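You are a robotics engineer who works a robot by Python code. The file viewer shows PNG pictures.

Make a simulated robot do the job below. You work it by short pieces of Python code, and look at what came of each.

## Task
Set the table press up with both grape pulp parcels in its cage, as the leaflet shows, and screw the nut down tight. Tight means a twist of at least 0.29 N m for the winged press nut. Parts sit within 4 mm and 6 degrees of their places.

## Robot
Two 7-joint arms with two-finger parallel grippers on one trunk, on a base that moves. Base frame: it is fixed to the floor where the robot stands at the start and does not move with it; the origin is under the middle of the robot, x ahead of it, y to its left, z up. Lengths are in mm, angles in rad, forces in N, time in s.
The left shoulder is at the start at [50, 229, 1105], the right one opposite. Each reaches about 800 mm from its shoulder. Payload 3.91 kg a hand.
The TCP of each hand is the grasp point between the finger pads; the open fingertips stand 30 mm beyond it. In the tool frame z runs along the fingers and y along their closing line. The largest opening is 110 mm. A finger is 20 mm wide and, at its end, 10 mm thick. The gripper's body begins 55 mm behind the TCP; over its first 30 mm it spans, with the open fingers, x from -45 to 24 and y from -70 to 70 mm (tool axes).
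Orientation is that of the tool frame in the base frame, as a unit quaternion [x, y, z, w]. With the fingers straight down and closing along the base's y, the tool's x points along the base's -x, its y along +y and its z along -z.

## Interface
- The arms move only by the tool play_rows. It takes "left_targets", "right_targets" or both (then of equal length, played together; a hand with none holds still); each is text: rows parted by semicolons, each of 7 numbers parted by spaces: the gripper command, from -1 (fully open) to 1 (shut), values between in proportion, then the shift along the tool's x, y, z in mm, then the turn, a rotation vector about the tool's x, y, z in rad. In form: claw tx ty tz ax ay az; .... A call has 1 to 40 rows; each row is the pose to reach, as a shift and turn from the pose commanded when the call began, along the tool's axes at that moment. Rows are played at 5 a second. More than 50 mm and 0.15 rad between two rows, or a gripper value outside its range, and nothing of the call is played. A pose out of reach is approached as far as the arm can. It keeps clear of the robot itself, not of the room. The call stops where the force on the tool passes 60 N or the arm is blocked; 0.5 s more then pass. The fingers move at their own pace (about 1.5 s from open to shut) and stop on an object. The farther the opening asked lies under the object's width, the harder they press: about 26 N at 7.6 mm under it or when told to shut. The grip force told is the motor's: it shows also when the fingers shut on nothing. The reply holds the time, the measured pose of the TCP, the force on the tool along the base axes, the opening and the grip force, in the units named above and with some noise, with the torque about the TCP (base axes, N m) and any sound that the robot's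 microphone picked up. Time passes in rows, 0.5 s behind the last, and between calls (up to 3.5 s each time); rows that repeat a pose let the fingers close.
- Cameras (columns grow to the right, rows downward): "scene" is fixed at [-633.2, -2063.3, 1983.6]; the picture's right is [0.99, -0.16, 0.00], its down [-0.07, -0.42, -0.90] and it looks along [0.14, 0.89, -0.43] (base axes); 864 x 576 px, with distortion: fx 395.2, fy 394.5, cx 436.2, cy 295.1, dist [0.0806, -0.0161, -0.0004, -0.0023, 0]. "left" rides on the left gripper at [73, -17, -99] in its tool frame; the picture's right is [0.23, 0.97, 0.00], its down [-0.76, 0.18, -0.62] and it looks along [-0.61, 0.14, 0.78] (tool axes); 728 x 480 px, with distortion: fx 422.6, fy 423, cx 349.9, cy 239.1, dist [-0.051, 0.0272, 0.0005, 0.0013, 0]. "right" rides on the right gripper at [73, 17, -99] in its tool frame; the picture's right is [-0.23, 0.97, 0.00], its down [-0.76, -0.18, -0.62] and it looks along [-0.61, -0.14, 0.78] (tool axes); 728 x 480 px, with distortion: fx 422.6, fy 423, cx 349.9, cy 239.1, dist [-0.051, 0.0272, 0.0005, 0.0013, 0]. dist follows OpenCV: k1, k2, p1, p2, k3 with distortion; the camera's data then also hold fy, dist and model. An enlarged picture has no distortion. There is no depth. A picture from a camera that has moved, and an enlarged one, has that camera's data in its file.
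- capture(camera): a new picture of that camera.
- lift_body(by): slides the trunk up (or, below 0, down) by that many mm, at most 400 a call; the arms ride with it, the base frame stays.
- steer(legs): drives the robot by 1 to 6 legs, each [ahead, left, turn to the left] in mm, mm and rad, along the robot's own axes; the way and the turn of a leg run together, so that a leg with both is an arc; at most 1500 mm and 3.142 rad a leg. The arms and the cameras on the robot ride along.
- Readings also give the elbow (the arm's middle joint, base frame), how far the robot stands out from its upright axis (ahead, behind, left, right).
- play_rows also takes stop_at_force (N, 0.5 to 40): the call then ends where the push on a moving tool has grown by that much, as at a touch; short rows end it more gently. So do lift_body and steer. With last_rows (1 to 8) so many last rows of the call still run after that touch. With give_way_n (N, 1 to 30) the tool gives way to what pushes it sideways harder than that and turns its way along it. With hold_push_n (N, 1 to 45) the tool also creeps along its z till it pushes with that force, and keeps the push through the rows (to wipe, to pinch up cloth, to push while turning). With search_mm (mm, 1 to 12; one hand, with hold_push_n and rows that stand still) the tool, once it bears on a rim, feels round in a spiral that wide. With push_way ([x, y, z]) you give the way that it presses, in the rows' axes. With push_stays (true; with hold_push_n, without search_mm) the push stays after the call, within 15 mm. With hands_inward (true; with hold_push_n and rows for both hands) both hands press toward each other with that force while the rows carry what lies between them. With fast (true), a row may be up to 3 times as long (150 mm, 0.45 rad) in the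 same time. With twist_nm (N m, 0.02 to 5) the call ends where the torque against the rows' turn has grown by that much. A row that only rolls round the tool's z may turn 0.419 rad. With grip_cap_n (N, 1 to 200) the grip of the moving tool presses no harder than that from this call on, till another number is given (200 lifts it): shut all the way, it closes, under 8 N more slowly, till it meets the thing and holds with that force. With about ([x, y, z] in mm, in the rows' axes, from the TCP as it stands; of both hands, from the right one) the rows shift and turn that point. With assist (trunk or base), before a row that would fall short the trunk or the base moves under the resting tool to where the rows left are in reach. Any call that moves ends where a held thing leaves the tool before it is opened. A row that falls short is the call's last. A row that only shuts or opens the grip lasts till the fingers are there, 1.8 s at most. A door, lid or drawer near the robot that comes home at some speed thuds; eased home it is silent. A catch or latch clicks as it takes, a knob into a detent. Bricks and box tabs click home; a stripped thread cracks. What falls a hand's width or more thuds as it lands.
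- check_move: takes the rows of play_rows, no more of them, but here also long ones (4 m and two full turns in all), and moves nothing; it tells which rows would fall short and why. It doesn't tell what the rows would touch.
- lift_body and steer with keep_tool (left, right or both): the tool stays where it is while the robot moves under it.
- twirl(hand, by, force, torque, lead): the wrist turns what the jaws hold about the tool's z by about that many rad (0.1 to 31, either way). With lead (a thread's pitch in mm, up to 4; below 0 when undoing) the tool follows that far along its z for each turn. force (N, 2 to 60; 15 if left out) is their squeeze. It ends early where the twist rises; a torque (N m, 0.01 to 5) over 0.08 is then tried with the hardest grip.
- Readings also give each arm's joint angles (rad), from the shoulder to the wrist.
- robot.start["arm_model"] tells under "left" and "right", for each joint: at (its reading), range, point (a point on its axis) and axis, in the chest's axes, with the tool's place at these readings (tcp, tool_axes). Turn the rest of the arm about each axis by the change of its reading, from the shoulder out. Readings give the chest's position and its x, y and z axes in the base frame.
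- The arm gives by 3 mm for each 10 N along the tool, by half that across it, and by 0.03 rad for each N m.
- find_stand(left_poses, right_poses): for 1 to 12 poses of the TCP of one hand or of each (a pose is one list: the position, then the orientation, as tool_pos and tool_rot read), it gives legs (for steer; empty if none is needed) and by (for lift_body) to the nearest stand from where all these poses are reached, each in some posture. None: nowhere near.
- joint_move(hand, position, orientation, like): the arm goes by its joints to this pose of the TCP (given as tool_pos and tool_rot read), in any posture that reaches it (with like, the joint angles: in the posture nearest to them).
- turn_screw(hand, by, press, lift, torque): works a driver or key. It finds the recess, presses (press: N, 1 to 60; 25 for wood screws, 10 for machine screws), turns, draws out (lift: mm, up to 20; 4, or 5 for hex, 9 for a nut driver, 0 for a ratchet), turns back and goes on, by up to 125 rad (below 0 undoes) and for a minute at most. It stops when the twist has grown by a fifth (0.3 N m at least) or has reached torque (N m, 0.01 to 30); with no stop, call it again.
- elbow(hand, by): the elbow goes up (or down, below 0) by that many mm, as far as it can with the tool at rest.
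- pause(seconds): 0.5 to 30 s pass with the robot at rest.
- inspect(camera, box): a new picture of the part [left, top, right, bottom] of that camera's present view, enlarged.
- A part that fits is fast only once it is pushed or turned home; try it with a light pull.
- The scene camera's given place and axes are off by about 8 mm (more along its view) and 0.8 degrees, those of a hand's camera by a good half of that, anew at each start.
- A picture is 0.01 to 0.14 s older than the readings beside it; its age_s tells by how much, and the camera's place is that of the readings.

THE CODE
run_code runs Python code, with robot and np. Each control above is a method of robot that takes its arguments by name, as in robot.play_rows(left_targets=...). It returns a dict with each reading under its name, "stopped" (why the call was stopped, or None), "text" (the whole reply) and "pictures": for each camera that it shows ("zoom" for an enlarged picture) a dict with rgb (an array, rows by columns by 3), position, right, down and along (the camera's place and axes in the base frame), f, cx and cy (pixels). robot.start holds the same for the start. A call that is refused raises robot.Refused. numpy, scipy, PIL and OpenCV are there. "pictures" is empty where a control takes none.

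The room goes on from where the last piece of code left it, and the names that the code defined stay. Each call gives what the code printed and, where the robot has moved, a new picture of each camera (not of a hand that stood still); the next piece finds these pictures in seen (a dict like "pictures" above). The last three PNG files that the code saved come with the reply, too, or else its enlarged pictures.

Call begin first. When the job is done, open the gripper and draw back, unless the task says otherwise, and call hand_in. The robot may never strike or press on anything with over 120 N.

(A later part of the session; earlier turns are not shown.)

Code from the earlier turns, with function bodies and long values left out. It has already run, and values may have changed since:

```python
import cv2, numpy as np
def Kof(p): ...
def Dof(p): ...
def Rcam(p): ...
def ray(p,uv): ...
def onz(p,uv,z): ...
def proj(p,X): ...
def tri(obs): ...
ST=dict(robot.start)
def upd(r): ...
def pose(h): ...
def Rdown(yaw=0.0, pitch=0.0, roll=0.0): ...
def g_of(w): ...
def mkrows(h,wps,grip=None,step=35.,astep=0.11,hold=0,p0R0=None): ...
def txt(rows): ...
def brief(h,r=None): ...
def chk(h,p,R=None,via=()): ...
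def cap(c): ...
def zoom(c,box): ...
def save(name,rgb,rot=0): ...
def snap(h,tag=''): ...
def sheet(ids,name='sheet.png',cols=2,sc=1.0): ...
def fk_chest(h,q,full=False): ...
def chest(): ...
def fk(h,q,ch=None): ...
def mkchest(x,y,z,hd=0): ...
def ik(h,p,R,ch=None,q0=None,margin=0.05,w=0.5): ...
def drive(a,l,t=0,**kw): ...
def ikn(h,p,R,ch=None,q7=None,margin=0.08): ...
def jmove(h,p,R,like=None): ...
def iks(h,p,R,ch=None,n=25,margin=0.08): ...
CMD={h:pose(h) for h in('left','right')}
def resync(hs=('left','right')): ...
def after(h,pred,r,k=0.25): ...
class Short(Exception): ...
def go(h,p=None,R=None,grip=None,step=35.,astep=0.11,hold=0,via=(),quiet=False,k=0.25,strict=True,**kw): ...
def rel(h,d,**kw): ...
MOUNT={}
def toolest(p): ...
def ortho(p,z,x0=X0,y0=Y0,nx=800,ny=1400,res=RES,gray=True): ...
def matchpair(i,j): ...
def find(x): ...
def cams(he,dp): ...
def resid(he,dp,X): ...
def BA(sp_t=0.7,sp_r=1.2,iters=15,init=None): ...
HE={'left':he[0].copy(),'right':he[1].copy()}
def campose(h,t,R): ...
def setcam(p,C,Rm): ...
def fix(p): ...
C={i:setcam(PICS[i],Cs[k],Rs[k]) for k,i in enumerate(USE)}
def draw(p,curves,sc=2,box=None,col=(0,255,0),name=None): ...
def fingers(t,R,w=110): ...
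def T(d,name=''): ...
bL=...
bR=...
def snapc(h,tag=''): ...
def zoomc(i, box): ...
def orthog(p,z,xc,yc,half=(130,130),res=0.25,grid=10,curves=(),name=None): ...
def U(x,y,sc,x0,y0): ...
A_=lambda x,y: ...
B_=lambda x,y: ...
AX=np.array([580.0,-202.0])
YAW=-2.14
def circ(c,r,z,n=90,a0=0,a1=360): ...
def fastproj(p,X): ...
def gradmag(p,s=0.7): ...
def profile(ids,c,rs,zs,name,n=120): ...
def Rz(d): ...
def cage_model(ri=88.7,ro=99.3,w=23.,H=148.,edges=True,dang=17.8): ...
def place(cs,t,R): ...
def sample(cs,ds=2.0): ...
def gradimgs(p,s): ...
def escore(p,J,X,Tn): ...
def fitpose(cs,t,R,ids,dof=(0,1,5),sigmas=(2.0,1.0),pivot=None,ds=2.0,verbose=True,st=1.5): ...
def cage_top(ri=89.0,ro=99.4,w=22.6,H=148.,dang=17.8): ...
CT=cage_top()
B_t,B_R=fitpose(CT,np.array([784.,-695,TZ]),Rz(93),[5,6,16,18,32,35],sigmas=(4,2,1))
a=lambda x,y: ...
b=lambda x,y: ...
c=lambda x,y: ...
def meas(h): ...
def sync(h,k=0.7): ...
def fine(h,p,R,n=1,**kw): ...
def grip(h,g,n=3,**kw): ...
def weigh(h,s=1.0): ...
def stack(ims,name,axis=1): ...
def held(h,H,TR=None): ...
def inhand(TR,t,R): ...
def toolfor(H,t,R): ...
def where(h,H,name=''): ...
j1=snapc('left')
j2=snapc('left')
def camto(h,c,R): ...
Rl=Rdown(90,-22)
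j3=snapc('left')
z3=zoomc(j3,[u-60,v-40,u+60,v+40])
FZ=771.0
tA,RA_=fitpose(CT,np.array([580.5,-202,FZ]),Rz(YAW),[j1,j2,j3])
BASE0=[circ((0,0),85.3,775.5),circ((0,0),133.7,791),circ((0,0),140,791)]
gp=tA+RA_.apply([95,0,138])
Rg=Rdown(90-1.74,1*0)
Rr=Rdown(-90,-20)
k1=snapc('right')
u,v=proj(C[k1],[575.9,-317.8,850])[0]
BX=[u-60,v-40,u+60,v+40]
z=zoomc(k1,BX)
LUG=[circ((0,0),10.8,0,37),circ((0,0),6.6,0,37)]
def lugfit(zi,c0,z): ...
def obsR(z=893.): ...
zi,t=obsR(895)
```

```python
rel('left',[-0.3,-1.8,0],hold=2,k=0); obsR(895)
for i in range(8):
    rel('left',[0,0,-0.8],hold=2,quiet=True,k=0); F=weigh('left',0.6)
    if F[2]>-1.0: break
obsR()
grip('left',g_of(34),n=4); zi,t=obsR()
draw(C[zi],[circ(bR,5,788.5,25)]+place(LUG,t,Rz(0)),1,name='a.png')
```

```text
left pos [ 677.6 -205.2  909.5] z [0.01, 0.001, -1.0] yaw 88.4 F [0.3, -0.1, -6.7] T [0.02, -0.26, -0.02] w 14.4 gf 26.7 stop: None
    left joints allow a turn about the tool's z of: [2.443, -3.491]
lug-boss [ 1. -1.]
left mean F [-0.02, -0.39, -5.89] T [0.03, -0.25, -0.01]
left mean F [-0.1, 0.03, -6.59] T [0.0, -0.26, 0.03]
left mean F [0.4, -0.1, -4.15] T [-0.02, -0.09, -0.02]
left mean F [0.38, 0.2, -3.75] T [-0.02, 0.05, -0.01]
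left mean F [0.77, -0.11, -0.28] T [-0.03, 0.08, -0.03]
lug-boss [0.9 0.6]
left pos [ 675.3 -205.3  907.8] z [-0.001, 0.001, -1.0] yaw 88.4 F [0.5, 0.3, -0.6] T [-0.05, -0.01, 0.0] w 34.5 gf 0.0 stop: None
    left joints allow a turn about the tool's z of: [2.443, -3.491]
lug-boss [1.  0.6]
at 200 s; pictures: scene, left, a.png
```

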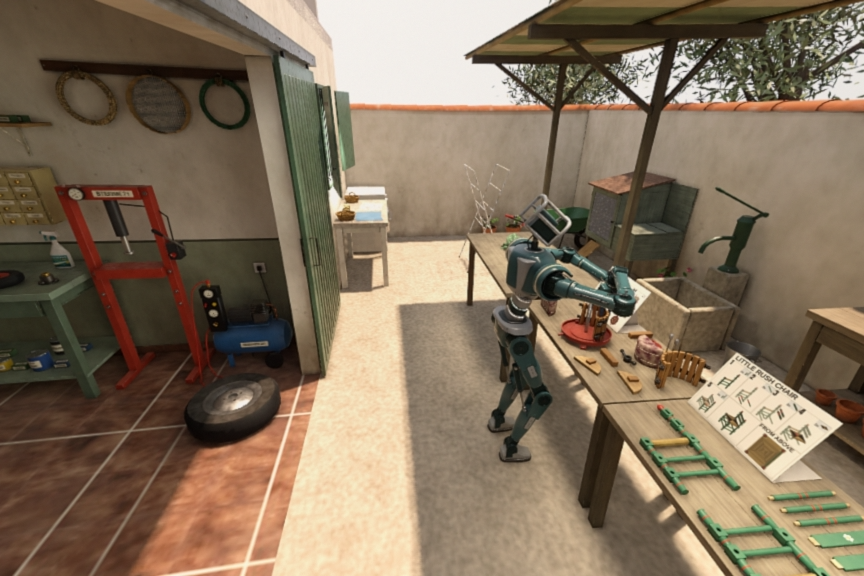

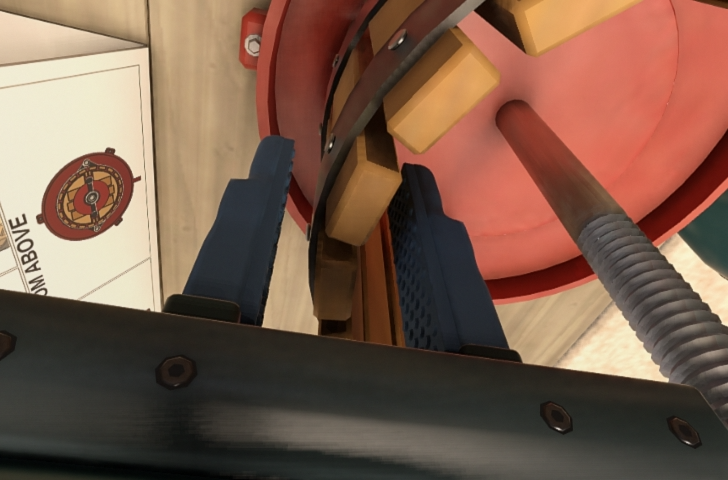

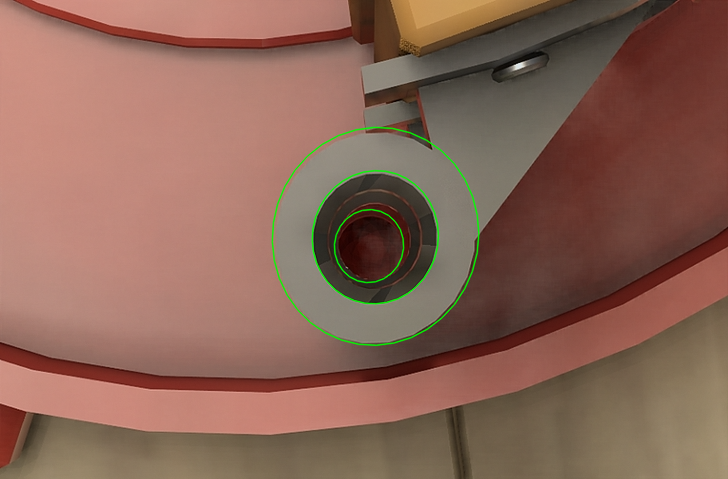

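```python
rel('left',[0,0,60],step=10,stop_at_force=5)
go('left',[680,-190,1075],None,step=25)
go('right',[600,-500,1090],Rdown(-90,0))
go('left',[640,-90,1075],Rdown(90,-10),grip=-1)
fine('left',camto('left',[584.5,-86,1150],Rl),Rl,n=2); j3=snapc('left'); print(C[j3]['position'])
u,v=proj(C[j3],[584.5,-86,850])[0]; BXL=[u-60,v-40,u+60,v+40]; z3=zoomc(j3,BXL)
t=lugfit(z3,bL,906); print(t[:2]-bL[:2])
draw(C[z3],[circ(bL,5,788.5,25)]+place(LUG,t,Rz(0)),1,name='a.png')
gB=B_t+B_R.apply([95,0,138]); print(gB)
for yaw in(178,358):
    print(yaw,ikn('right',gB,Rdown(yaw)),ikn('right',gB+[0,0,120],Rdown(yaw)))
for yaw in(88,268):
    print(yaw,ikn('right',[457,-198,909],Rdown(yaw)),ikn('right',[485,-198,909],Rdown(yaw)))
```

```text
left pos [ 676.9 -204.2  967.4] z [0.0, 0.0, -1.0] yaw 88.4 F [0.2, -0.5, 0.0] T [0.03, -0.01, -0.02] w 34.5 gf 0.0 stop: None
    left joints allow a turn about the tool's z of: [2.443, -3.491]
left pos [ 682.2 -188.7 1074.4] z [-0.001, 0.001, -1.0] yaw 88.4 F [0.3, -0.6, 0.0] T [0.02, 0.0, 0.0] w 34.5 gf 0.1 stop: None
    left joints allow a turn about the tool's z of: [2.443, -3.84]
right pos [ 600.5 -500.3 1088.5] z [0.003, 0.0, -1.0] yaw -90.0 F [-0.2, -0.7, -0.3] T [-0.01, 0.0, -0.01] w 110.0 gf 0.2 stop: None
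    right joints allow a turn about the tool's z of: [3.665, -2.269]
left pos [ 640.   -87.2 1078. ] z [0.003, -0.172, -0.985] yaw 89.9 F [-0.5, 0.1, -0.3] T [0.0, 0.01, 0.0] w 110.1 gf 0.0 stop: None
    left joints allow a turn about the tool's z of: [2.443, -3.665]
left at [ 568.9  -57.7 1034. ] err [-0.9 -1.5 -1.4] rot err deg [-0.15  0.04  0.14] F [-0.1, -0.3, 0.1] w 110.1 None
[ 583.75  -87.11 1148.69]
[-0.93  1.65]
[ 787.92 -611.19  879.3 ]
178 (array([ 1.31,  0.32, -1.7 ,  0.13, -1.39,  1.29, -0.16]), np.float64(7.023672222741147)) (array([ 1.57,  0.51, -1.81,  0.51, -1.36,  1.45,  0.02]), np.float64(0.010742404627042285))
358 (array([ 1.35,  0.3 , -2.49,  0.11, -0.6 ,  1.25,  2.92]), np.float64(8.691937522761645)) (array([ 1.55,  0.31, -2.49,  0.11, -0.65,  1.48,  2.92]), np.float64(10.686078939736143))
88 (array([ 1.5 ,  0.14, -1.93,  1.94, -1.78,  1.26, -2.82]), np.float64(0.0022635912240411707)) (array([ 1.5 ,  0.15, -1.92,  1.86, -1.75,  1.25, -2.92]), np.float64(0.002034542319757834))
268 (array([ 1.5 ,  0.14, -1.93,  1.94, -1.78,  1.26,  0.32]), np.float64(0.0022653891320481103)) (array([ 1.5 ,  0.15, -1.92,  1.86, -1.75,  1.25,  0.22]), np.float64(0.0020461510352699714))
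at 209 s; pictures: scene, right, left, a.png
```

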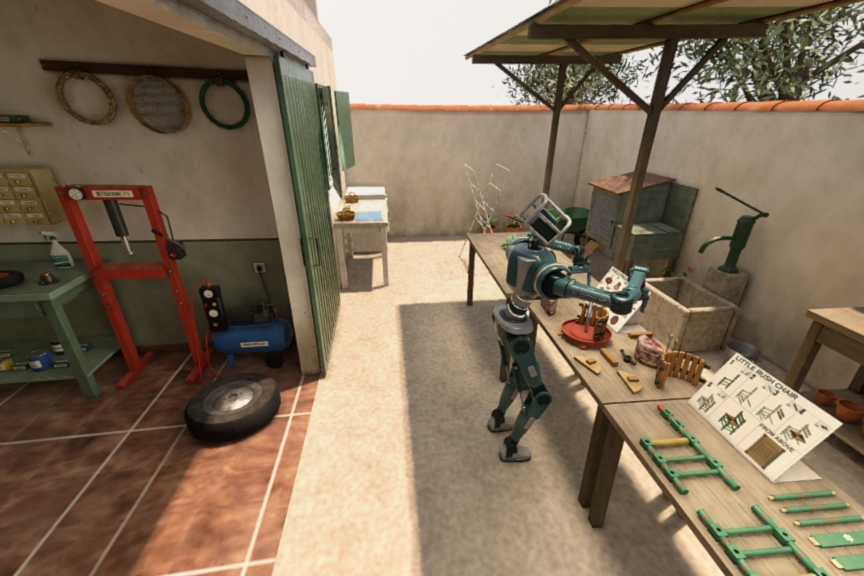

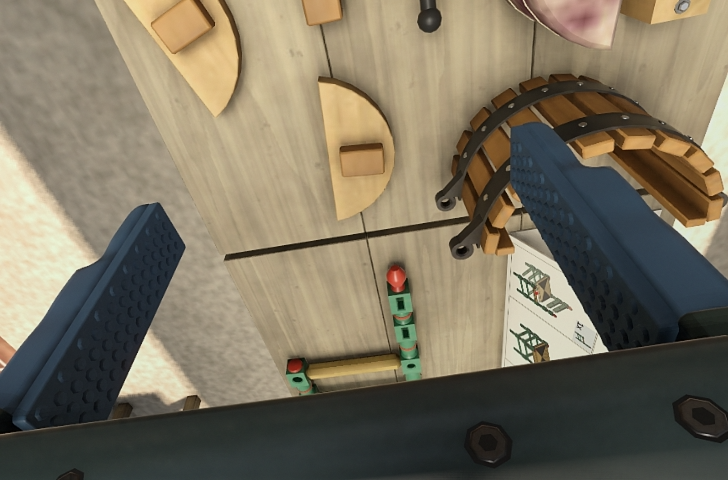

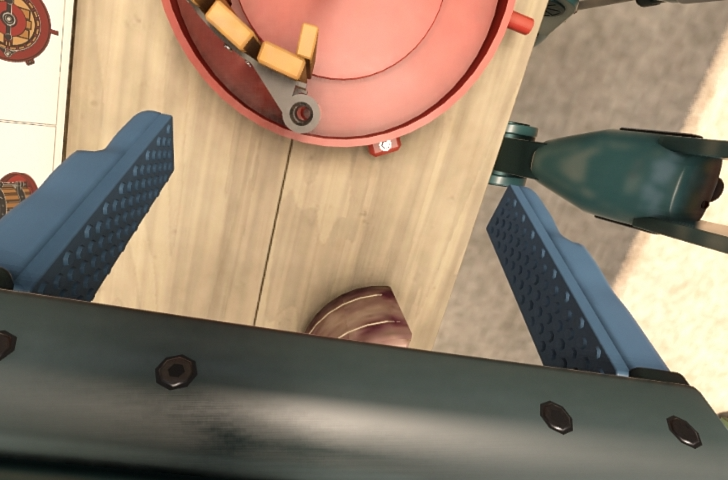

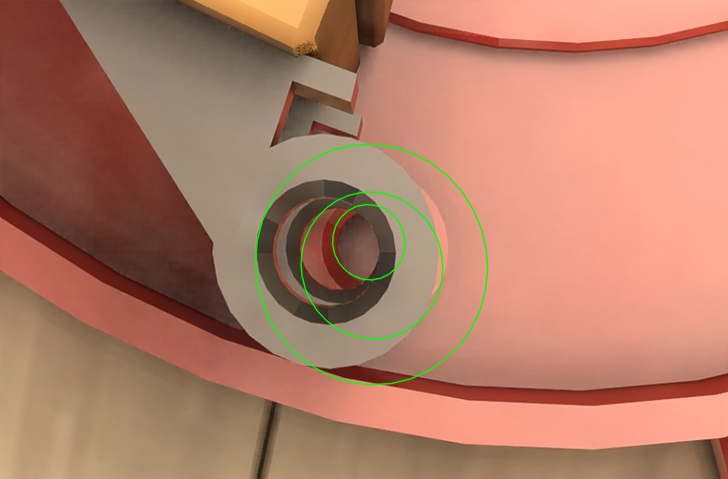

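```python
t=lugfit(z3,bL+[3.5,0.5,0],906); print('left lug',t[:2]-bL[:2]); LL=t.copy(); LR=np.array([bR[0]+1.0,bR[1]+0.6,893.])
go('left',[640,-90,1075],Rdown(90,-10),grip=g_of(36))
cen=(LL+LR)/2; yw=np.degrees(np.arctan2(-(LL-LR)[0],(LL-LR)[1])); print(cen,yw)
gp=np.r_[cen[:2],FZ]+Rz(yw).apply([95,0,138]); Rg=Rdown(90+yw,0.0)
go('left',[gp[0],gp[1],1075],Rg)
fine('left',gp+[0,0,50],Rg,step=20)
fine('left',gp,Rg,step=10,stop_at_force=5)
go('right',[470,-400,1040],Rdown(-20,0))
go('right',[440,-245,985],Rdown(15,10),hold=3,strict=False); k1=snapc('right')
```

```text
left lug [3.47 1.24]
left pos [ 640.4  -92.5 1075.4] z [0.002, -0.17, -0.985] yaw 90.1 F [-0.8, -0.4, -0.8] T [-0.02, 0.0, -0.01] w 36.8 gf 0.0 stop: None
    left joints allow a turn about the tool's z of: [2.443, -3.665]
[ 582.43 -200.96  899.5 ] -2.7455518035764244
left pos [ 680.6 -207.6 1075.6] z [-0.006, 0.0, -1.0] yaw 87.6 F [-0.1, 1.3, -0.2] T [0.01, 0.02, -0.01] w 35.9 gf 0.0 stop: None
    left joints allow a turn about the tool's z of: [2.443, -3.84]
left at [ 676.8 -205.4  959. ] err [-0.5  0.1 -0. ] rot err deg [-0.19 -0.17 -0.24] F [0.1, 0.1, -0.4] w 35.9 None
left at [ 676.3 -205.   906.8] err [-1.   0.5 -2.2] rot err deg [-0.17 -0.14 -0.3 ] F [-0.5, 0.3, 0.4] w 35.9 None
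right pos [ 471.  -401.6 1039.5] z [0.005, -0.005, -1.0] yaw -19.6 F [1.5, 0.2, -0.1] T [0.03, 0.02, 0.02] w 110.0 gf 0.0 stop: None
    right joints allow a turn about the tool's z of: [4.363, -1.571]
right pos [ 441.2 -246.2  984.5] z [0.168, 0.05, -0.984] yaw 15.0 F [-0.3, 0.5, -0.6] T [-0.02, 0.0, 0.01] w 110.0 gf 0.1 stop: None
    right joints allow a turn about the tool's z of: [4.712, -1.571]
at 220 s; pictures: scene, right, left
```

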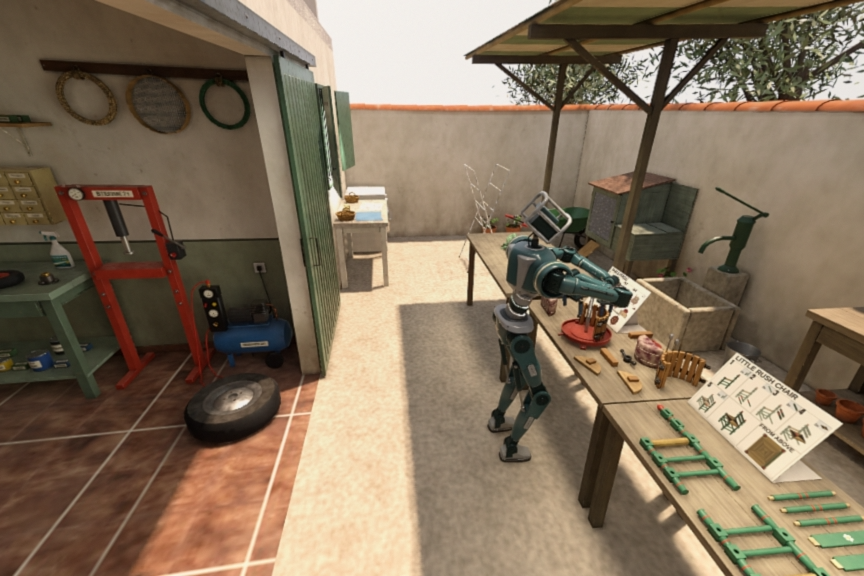

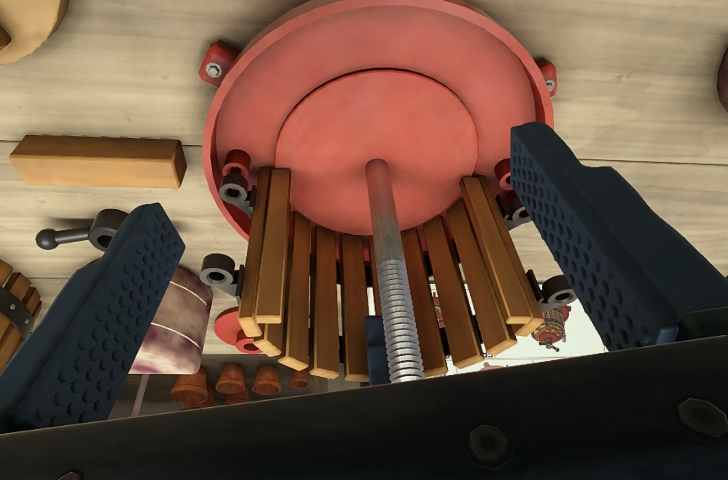

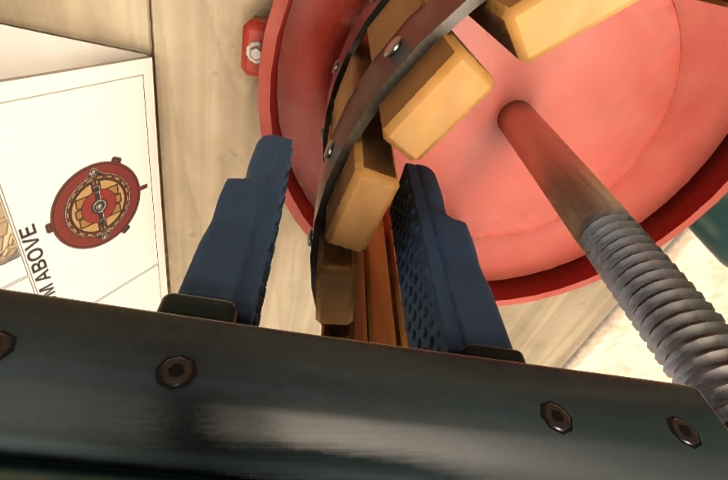

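```python
class Track:
    def __init__(s,k,X,half=30,pr=17):
        s.k=k; s.X=np.array(X,float); u,v=proj(C[k],X)[0]; s.box=[u-half*1.5,v-half,u+half*1.5,v+half]
        s.z0=zoomc(k,s.box); p=C[s.z0]; s.uv=np.round(proj(p,X)[0]).astype(int); sc=p['rgb'].shape[1]/(3*half); s.r=int(pr*sc)
        g=s.g(p); u,v=s.uv; s.tm=g[max(v-s.r,0):v+s.r,u-s.r:u+s.r]; s.o=(u-s.r,max(v-s.r,0))
    def g(s,p): return cv2.GaussianBlur(np.array(p['rgb'],np.float32),(0,0),1.2)
    def __call__(s):
        s.z=zoomc(s.k,s.box); p=C[s.z]; m=cv2.matchTemplate(s.g(p),s.tm,cv2.TM_CCOEFF_NORMED); _,sc,_,loc=cv2.minMaxLoc(m)
        d=np.array(loc)-s.o; s.score=sc; return s.X+onz(p,s.uv+d,s.X[2])-onz(p,s.uv,s.X[2])
tL=Track(k1,LL,pr=14); tR=Track(k1,LR)
def obs2():
    a,b=tL()[:2]-bL[:2],tR()[:2]-bR[:2]; print('  L',np.round(a,1),'R',np.round(b,1),'%.2f %.2f'%(tL.score,tR.score)); return a,b
obs2()
grip('left',g_of(20)); grip('left',1.0); a,b=obs2(); weigh('left')
stack([C[tL.z]['rgb'],C[tR.z]['rgb']],'a.png')
```

```text
L [3.5 1.2] R [1.  0.6] 1.00 1.00
left pos [ 676.3 -205.5  906.7] z [0.003, -0.003, -1.0] yaw 87.4 F [-0.5, 0.3, -0.5] T [0.04, 0.01, -0.02] w 19.5 gf 0.1 stop: None
    left joints allow a turn about the tool's z of: [2.269, -3.491]
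left pos [ 676.5 -205.3  906.8] z [-0.001, -0.001, -1.0] yaw 87.2 F [1.1, 0.1, 1.2] T [0.02, 0.12, -0.09] w 14.2 gf 26.4 stop: None
    left joints allow a turn about the tool's z of: [2.269, -3.491]
  L [3.  1.3] R [0.9 0.9] 0.99 1.00
left mean F [1.24, 0.53, 0.65] T [0.03, 0.13, -0.1]
at 223 s; pictures: scene, left, a.png
```

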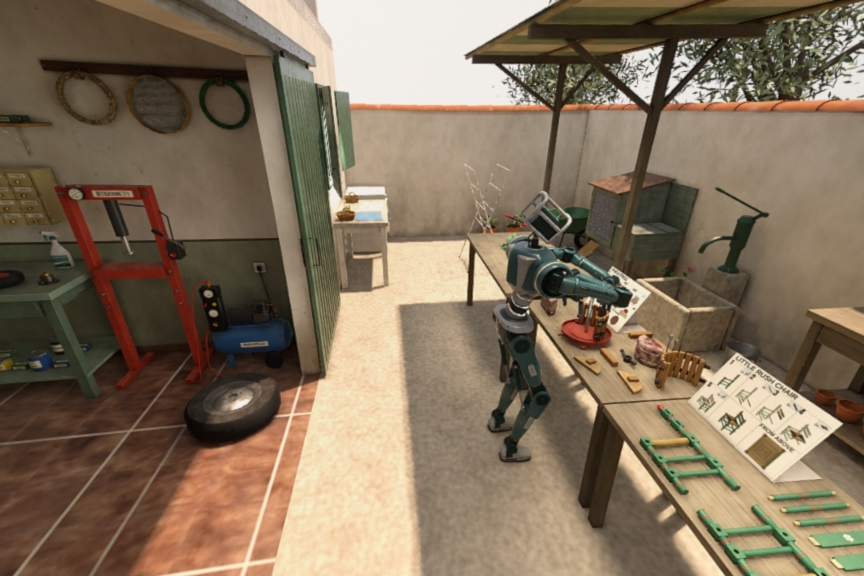

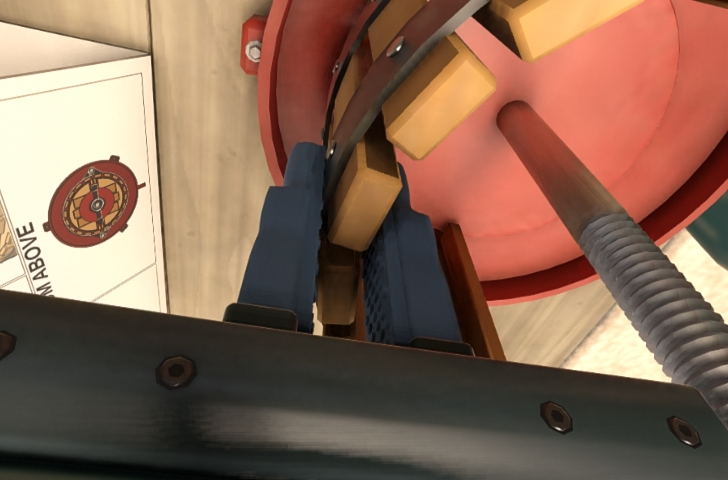

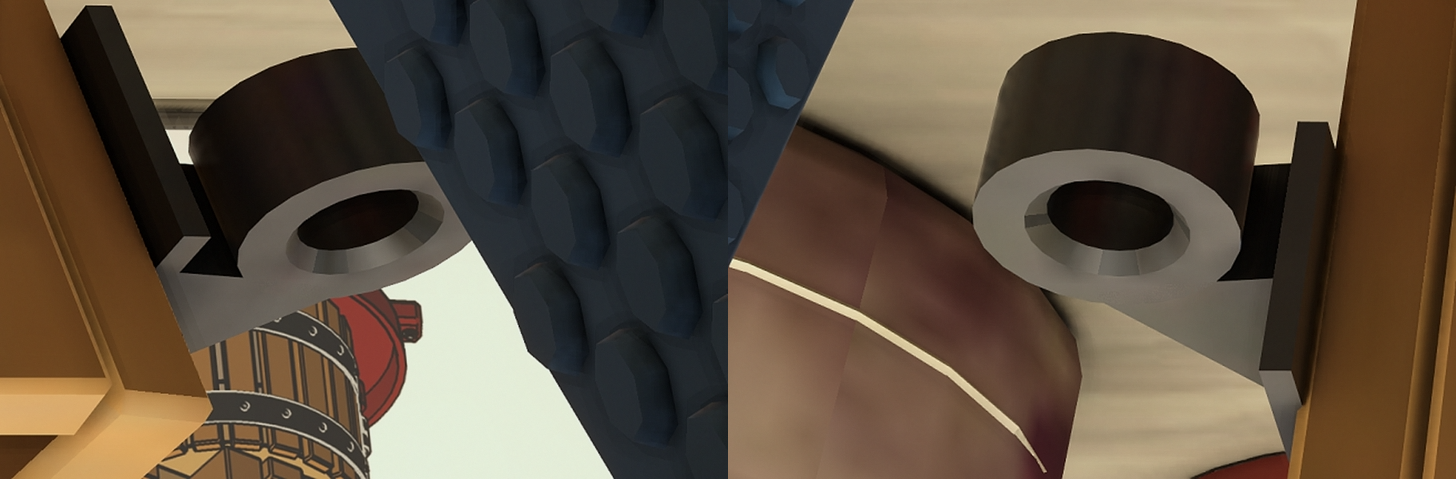

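```python
def lf(zi,c,z): 
    t,_=fitpose(LUG,np.array([c[0],c[1],z]),Rz(0),[zi],dof=(0,1),sigmas=(14,7,3),ds=1,verbose=False,st=0.15); return t
refL=lf(tL.z0,LL,906); refR=lf(tR.z0,LR,893); print(refL-LL,refR-LR)
last=[refL.copy(),refR.copy()]
def obs3():
    tl,tr=tL(),tR()
    a=lf(tL.z,last[0],906); b=lf(tR.z,refR+tr-LR,893); last[0]=a
    a=(a-refL+LL-bL)[:2]; b2=(b-refR+LR-bR)[:2]; print('  L',np.round(a,1),np.round((tl-bL)[:2],1),'R',np.round(b2,1),np.round((tr-bR)[:2],1)); return a,b2
def correct(h,a,b,gain=1.0,lift=3.0):
    d=-(a+b)/2*gain; dy=np.degrees((a[0]-b[0])/232.)*gain
    p,R=CMD[h]; c=np.r_[AX,p[2]]; p2=c+Rz(dy).apply(p-c)+np.r_[d,0]; R2=Rz(dy)*R
    go(h,p2,R2,via=[(p+[0,0,lift],R),(p2+[0,0,lift],R2),(p2+[0,0,lift],R2),(p2+[0,0,lift/2],R2)],hold=3,quiet=True,k=0); weigh(h,0.6)
a,b=obs3()
correct('left',a,b); last[0]=last[0]-np.r_[a,0]; a,b=obs3()
stack([draw(C[tL.z],place(LUG,last[0],Rz(0)),1),C[tR.z]['rgb']],'a.png')
```

```text
[-0.54 -0.82  0.  ] [-1.49  0.62  0.  ]
  L [2.7 1.3] [3.2 1.3] R [0.7 0.8] [1.  0.8]
left mean F [1.09, -0.74, -0.09] T [0.0, -0.04, -0.01]
  L [-0.3  0.8] [1.2 0.2] R [-1.2  0.1] [-0.9  0.1]
at 226 s; pictures: scene, a.png
```

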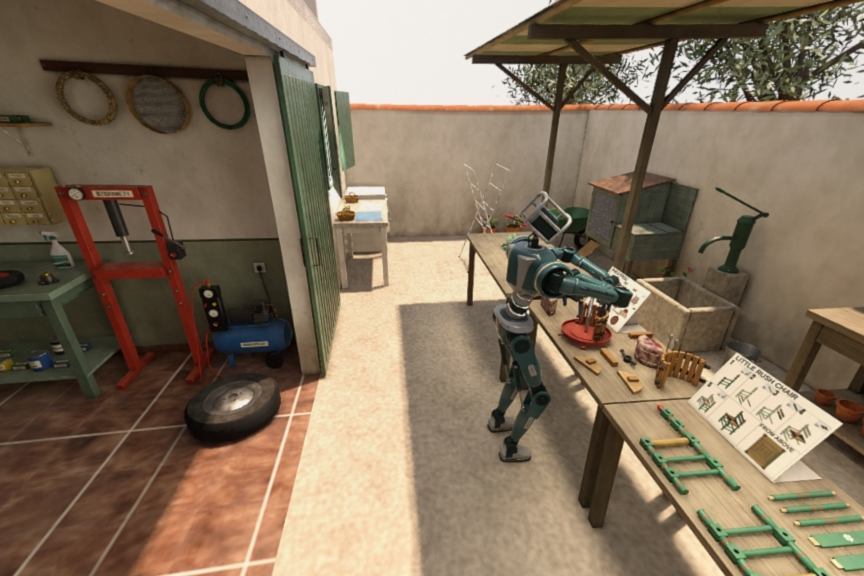

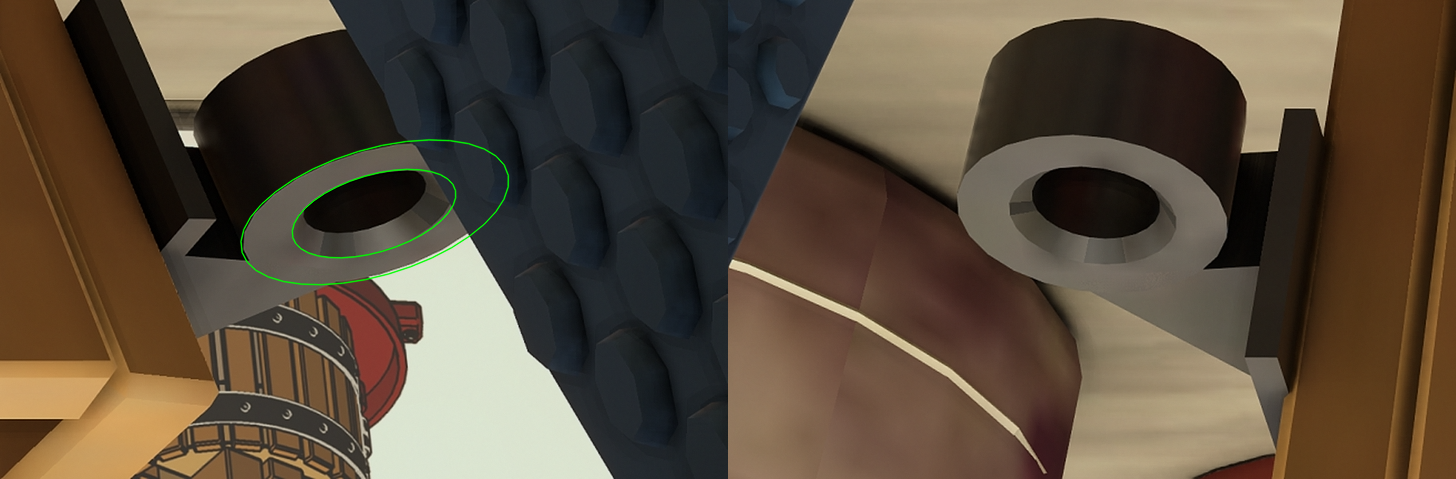

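```python
grip('left',g_of(34),n=4); a,b=obs3()
```

```text
left pos [ 675.2 -206.4  907.8] z [0.004, -0.001, -1.0] yaw 87.9 F [-0.4, 0.7, -0.2] T [-0.04, -0.01, -0.02] w 34.6 gf 0.0 stop: None
    left joints allow a turn about the tool's z of: [2.443, -3.491]
  L [0.1 0.6] [1.1 0.1] R [-0.7  0. ] [-0.5  0.1]
at 227 s; pictures: scene, left, 321_zoom.png, 322_zoom.png
```

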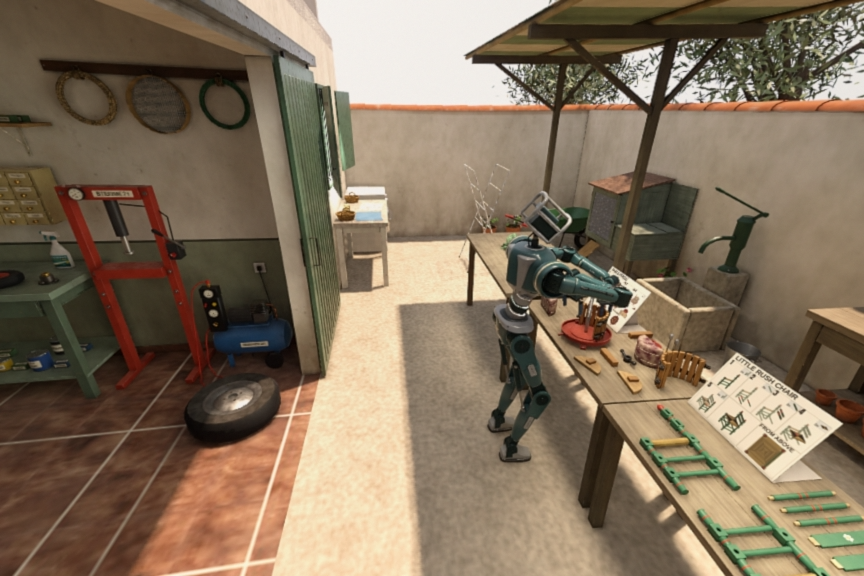

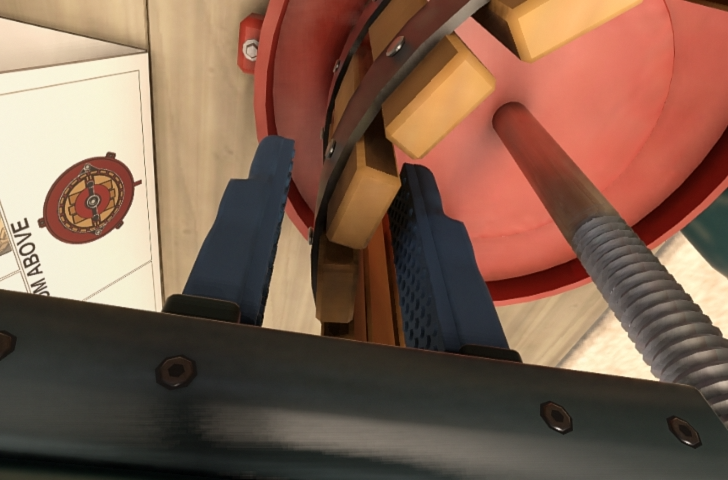

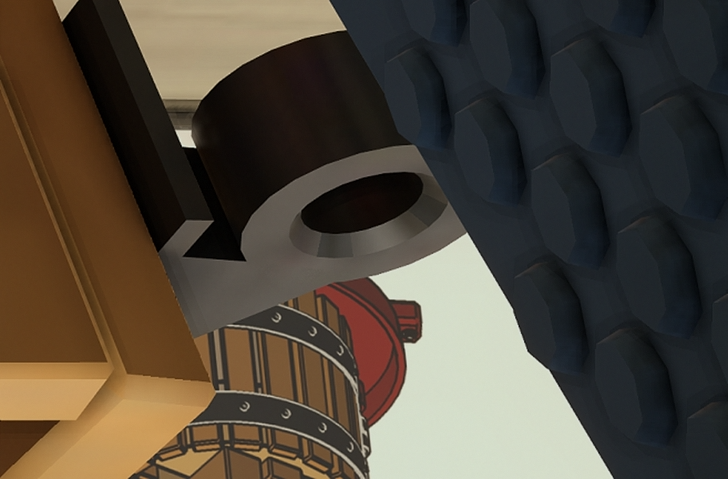

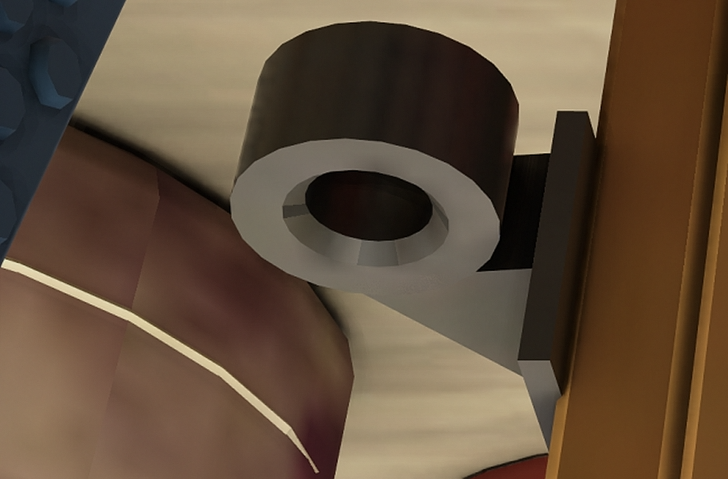

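```python
rel('left',[0,0,60],step=10,stop_at_force=5)
go('left',[680,-190,1075],None,step=25)
go('right',[470,-420,1060],Rdown(-30,0))
go('left',[560,40,1100],Rdown(90,0),grip=-1)
go('right',[600,-520,1080],Rdown(-110,0))
def mv(a,l,t=0,z=None,**kw):
    if a or l or t: drive(a,l,t,**kw)
    if z is not None:
        r=upd(robot.lift_body(by=float(z-ST['chest position'][2]),**kw)); print('trunk',ST['chest position'],r['stopped'])
    resync(); brief('left'); brief('right')
mv(30,-110)
RB=Rdown(88.03+90)
print(ikn('right',gB,RB))
go('right',[gB[0],gB[1],1020],RB,grip=g_of(36),hold=3); i=snapc('right')
draw(C[i],place(cage_model(),B_t,B_R),2,name='a.png')
```

```text
left pos [ 673.7 -206.9  969.3] z [0.004, -0.001, -1.0] yaw 88.1 F [0.8, -0.3, 0.4] T [-0.02, 0.0, 0.01] w 34.6 gf 0.1 stop: None
    left joints allow a turn about the tool's z of: [2.443, -3.491]
left pos [ 678.1 -189.8 1073.6] z [0.004, -0.001, -1.0] yaw 88.1 F [1.2, -0.4, -0.3] T [0.02, 0.01, 0.01] w 34.6 gf 0.0 stop: None
    left joints allow a turn about the tool's z of: [2.443, -3.491]
right pos [ 472.2 -419.9 1058. ] z [0.002, 0.001, -1.0] yaw -30.1 F [-0.1, 0.2, -0.2] T [-0.01, 0.01, -0.01] w 110.0 gf 0.0 stop: None
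    right joints allow a turn about the tool's z of: [4.189, -1.745]
left pos [ 560.4   38.9 1101.9] z [0.001, -0.001, -1.0] yaw 89.8 F [0.5, 0.2, 0.3] T [-0.03, 0.02, 0.02] w 109.7 gf 0.1 stop: None
    left joints allow a turn about the tool's z of: [2.269, -3.665]
right pos [ 601.4 -519.7 1079.7] z [-0.001, 0.002, -1.0] yaw -110.1 F [0.2, -0.7, 0.0] T [0.0, 0.04, -0.02] w 110.0 gf 0.1 stop: None
    right joints allow a turn about the tool's z of: [3.316, -2.443]
dt 1.70 [185.2, -337.7, -0.002] [190.5, -336.3, 1234.4] [511.0, 295.0, 556.0, 557.0] None
left pos [ 590.5  -73.4 1101.2] z [0.0, 0.0, -1.0] yaw 89.8 F [0.9, 1.0, 0.2] T [0.01, 0.02, 0.03] w 109.7 gf 0.1 stop: None
right pos [ 629.4 -633.  1079.9] z [-0.001, 0.002, -1.0] yaw -110.1 F [0.0, 0.8, -0.7] T [-0.01, -0.01, 0.01] w 110.0 gf 0.1 stop: None
(array([ 1.39,  0.48, -1.86,  0.84, -1.44,  1.19,  0.39]), np.float64(0.0037643014598488004))
right pos [ 789.5 -612.3 1019.6] z [0.002, -0.0, -1.0] yaw 177.9 F [-0.8, -0.4, -0.8] T [0.0, 0.02, -0.03] w 35.6 gf 0.0 stop: None
    right joints allow a turn about the tool's z of: [2.443, -3.316]
at 243 s; pictures: scene, right, left, a.png
```

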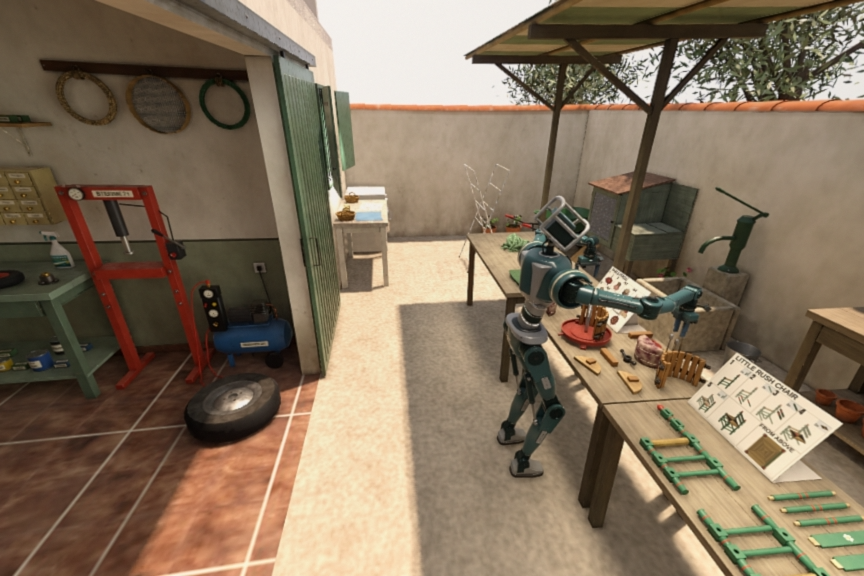

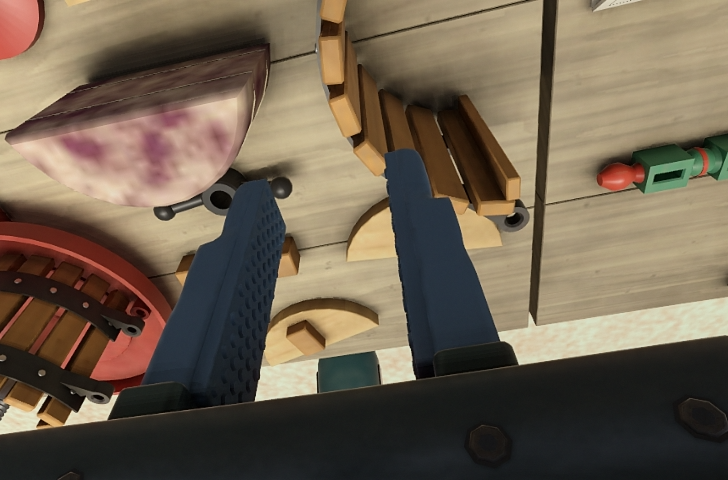

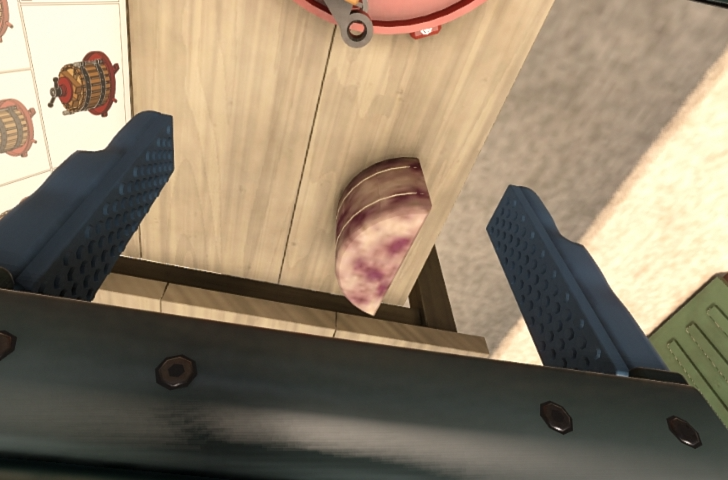

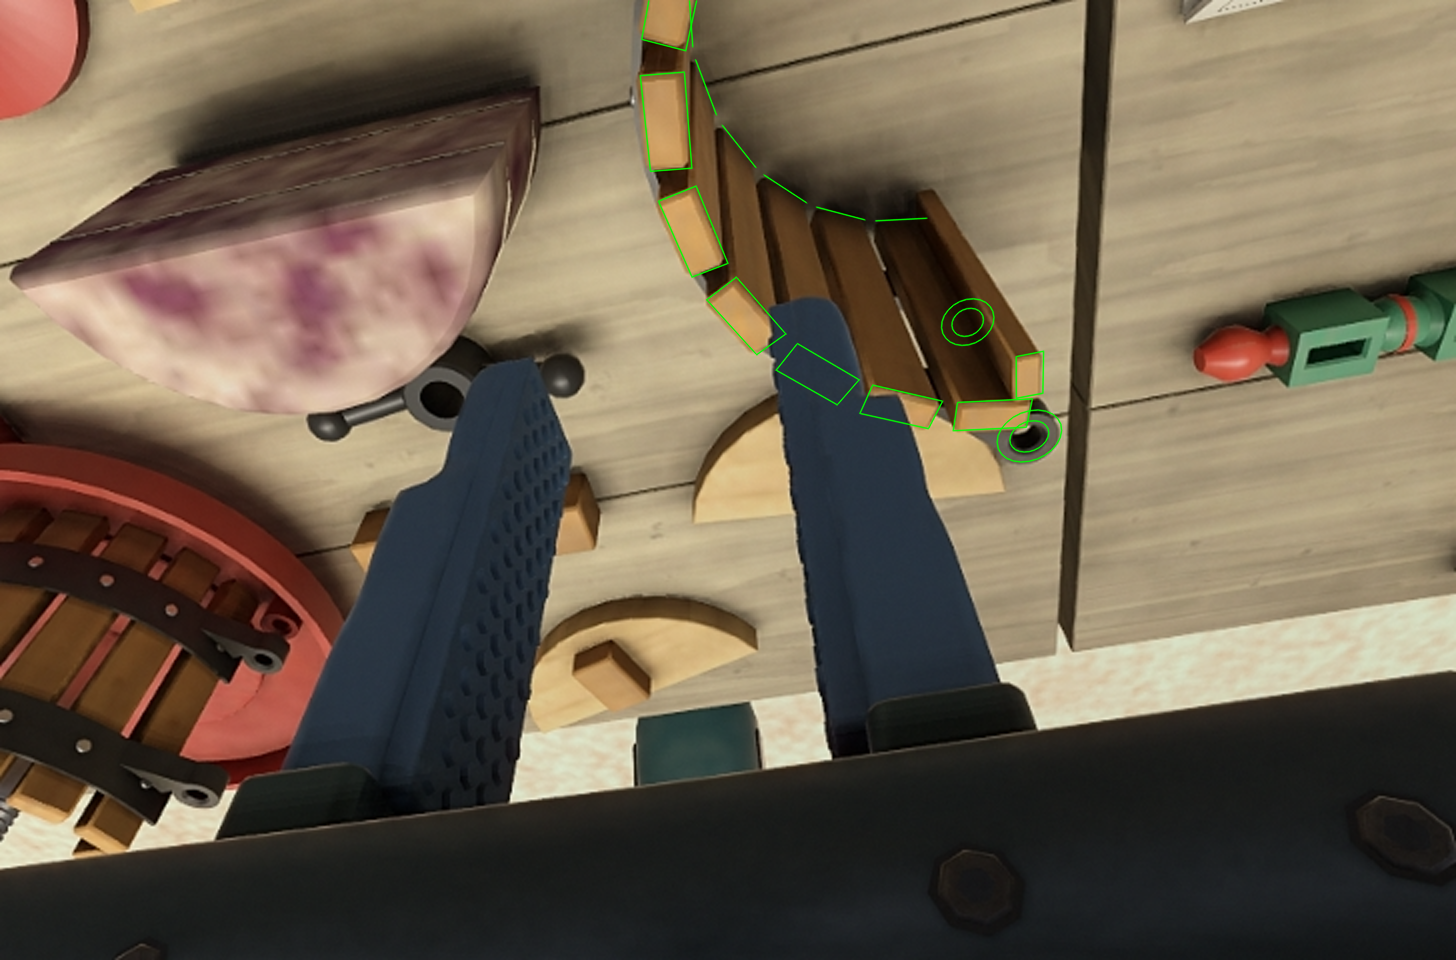

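```python
fine('right',gB+[0,0,55],RB,step=20)
fine('right',gB,RB,step=10,stop_at_force=5)
fine('right',gB,RB)
grip('right',g_of(20)); grip('right',1.0)
ia=snapc('right'); HB=inhand(C[ia]['T'],B_t,B_R)
rel('right',[0,0,25],step=6,hold=2); weigh('right')
rel('right',[0,0,115],step=20,hold=2)
```

```text
right at [ 787.  -610.5  934.1] err [-1.   0.7 -0.2] rot err deg [ 0.08 -0.15 -0.04] F [0.2, 0.5, 0.1] w 35.6 None
right at [ 787.1 -611.6  879.3] err [-0.8 -0.4 -0. ] rot err deg [ 0.1   0.43 -0.07] F [-0.6, -0.9, 0.1] w 35.6 None
right at [ 787.6 -611.6  879.4] err [-0.3 -0.4  0.1] rot err deg [-0.01 -0.11  0.11] F [-0.2, -0.6, -0.3] w 35.6 None
right pos [ 787.3 -611.7  880.1] z [0.002, -0.0, -1.0] yaw 178.1 F [-0.2, 0.1, -0.2] T [0.01, 0.03, 0.02] w 20.5 gf 0.1 stop: None
    right joints allow a turn about the tool's z of: [2.618, -3.316]
right pos [ 787.3 -611.6  880.1] z [0.002, -0.0, -1.0] yaw 178.1 F [0.5, 0.2, 0.2] T [-0.03, 0.01, 0.02] w 14.3 gf 26.1 stop: None
    right joints allow a turn about the tool's z of: [2.618, -3.316]
right pos [ 788.1 -612.9  903.6] z [-0.004, -0.002, -1.0] yaw 177.9 F [0.0, -0.4, -5.6] T [0.25, -0.04, -0.01] w 14.2 gf 26.3 stop: None
    right joints allow a turn about the tool's z of: [2.618, -3.316]
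right mean F [0.18, -0.14, -6.01] T [0.24, 0.01, -0.05]
right pos [ 787.7 -611.3 1019. ] z [-0.004, -0.002, -1.0] yaw 178.1 F [0.2, -0.5, -5.8] T [0.27, -0.03, -0.03] w 14.2 gf 25.9 stop: None
    right joints allow a turn about the tool's z of: [2.443, -3.491]
at 255 s; pictures: scene, right
```

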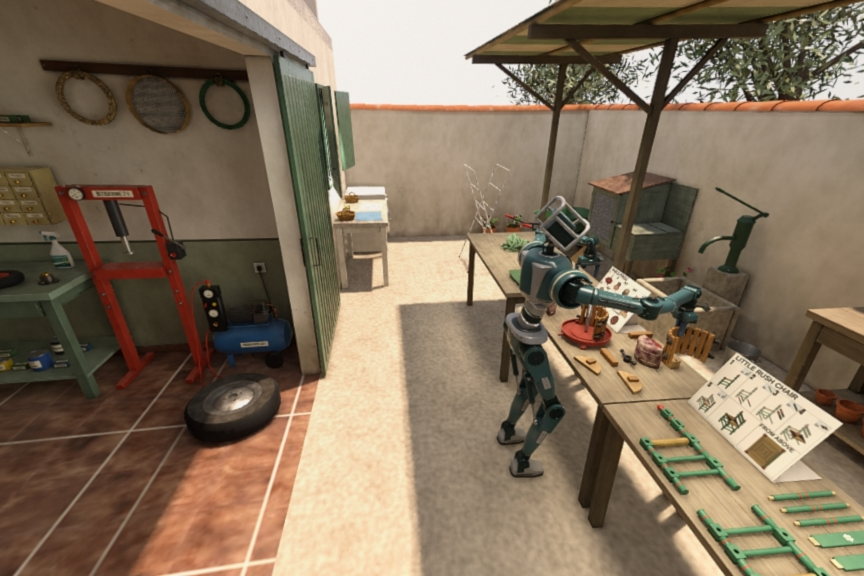

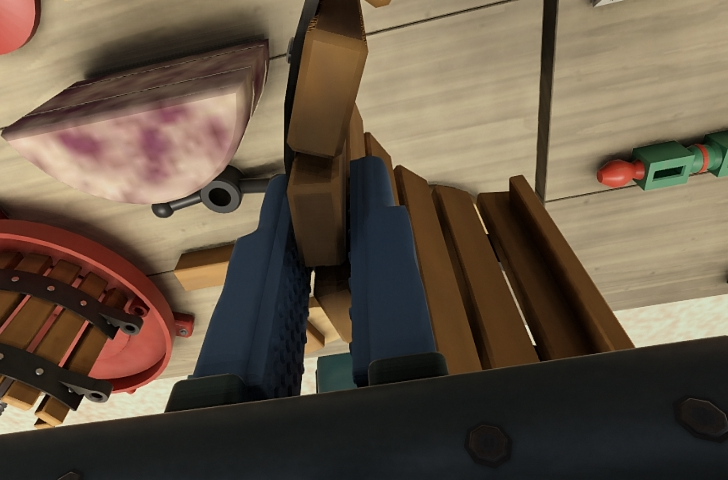

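```python
go('right',[600,-590,1020],RB,step=25)
go('right',[490,-580,1020],Rdown(267.9),step=20,astep=0.09)
mv(-40,110)
RBg=Rz(180+YAW)
go('left',[660,-40,1100],Rdown(180,0))
go('left',[700,-130,1090],Rdown(215,0),hold=3)
go('right',*toolfor(HB,[535,-470,850],RBg),step=20)
go('right',*toolfor(HB,[535,-200,850],RBg),step=20,hold=3)
ib=snapc('right'); ic=snapc('left')
t0,R0=held('right',HB,C[ib]['T']); draw(C[ic],place(cage_model(),t0,R0),2,name='a.png')
```

```text
right pos [ 601.5 -589.2 1020.9] z [-0.002, -0.002, -1.0] yaw 177.9 F [0.0, 0.1, -5.5] T [0.23, 0.0, -0.02] w 14.2 gf 26.3 stop: None
    right joints allow a turn about the tool's z of: [1.92, -4.014]
right pos [ 490.2 -580.5 1019.6] z [0.0, 0.0, -1.0] yaw -91.9 F [0.5, -0.7, -6.0] T [0.0, 0.26, 0.02] w 14.2 gf 26.3 stop: None
    right joints allow a turn about the tool's z of: [3.316, -2.618]
dt 1.70 [149.9, -225.0, 0.001] [151.0, -225.8, 1238.1] [472.0, 295.0, 555.0, 574.0] None
left pos [ 552.1   35.7 1100. ] z [-0.003, 0.003, -1.0] yaw 89.6 F [-0.6, -0.8, -0.7] T [0.02, -0.02, 0.02] w 109.7 gf 0.2 stop: None
right pos [ 450.9 -470.1 1020.6] z [-0.003, 0.0, -1.0] yaw -91.9 F [-0.2, 0.2, -5.5] T [0.05, 0.26, -0.03] w 14.2 gf 25.8 stop: None
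left pos [ 660.   -39.2 1101.2] z [0.002, 0.002, -1.0] yaw 179.9 F [0.3, 1.4, 0.0] T [-0.03, 0.03, -0.01] w 109.7 gf 0.1 stop: None
    left joints allow a turn about the tool's z of: [3.84, -2.094]
left pos [ 698.9 -131.8 1089.6] z [-0.003, -0.003, -1.0] yaw -145.0 F [0.1, -0.7, 0.3] T [-0.04, 0.01, 0.01] w 109.7 gf 0.1 stop: None
    left joints allow a turn about the tool's z of: [4.363, -1.571]
right pos [ 439.1 -464.   986.3] z [-0.001, -0.001, -1.0] yaw -91.9 F [0.0, -0.7, -5.7] T [-0.01, 0.2, -0.01] w 14.2 gf 26.1 stop: None
    right joints allow a turn about the tool's z of: [3.316, -2.618]
right pos [ 442.3 -198.9  987.2] z [0.001, 0.004, -1.0] yaw -92.3 F [0.1, 0.6, -6.8] T [0.02, 0.2, 0.0] w 14.2 gf 26.5 stop: None
    right joints allow a turn about the tool's z of: [2.793, -3.316]
at 272 s; pictures: scene, right, left, a.png
```

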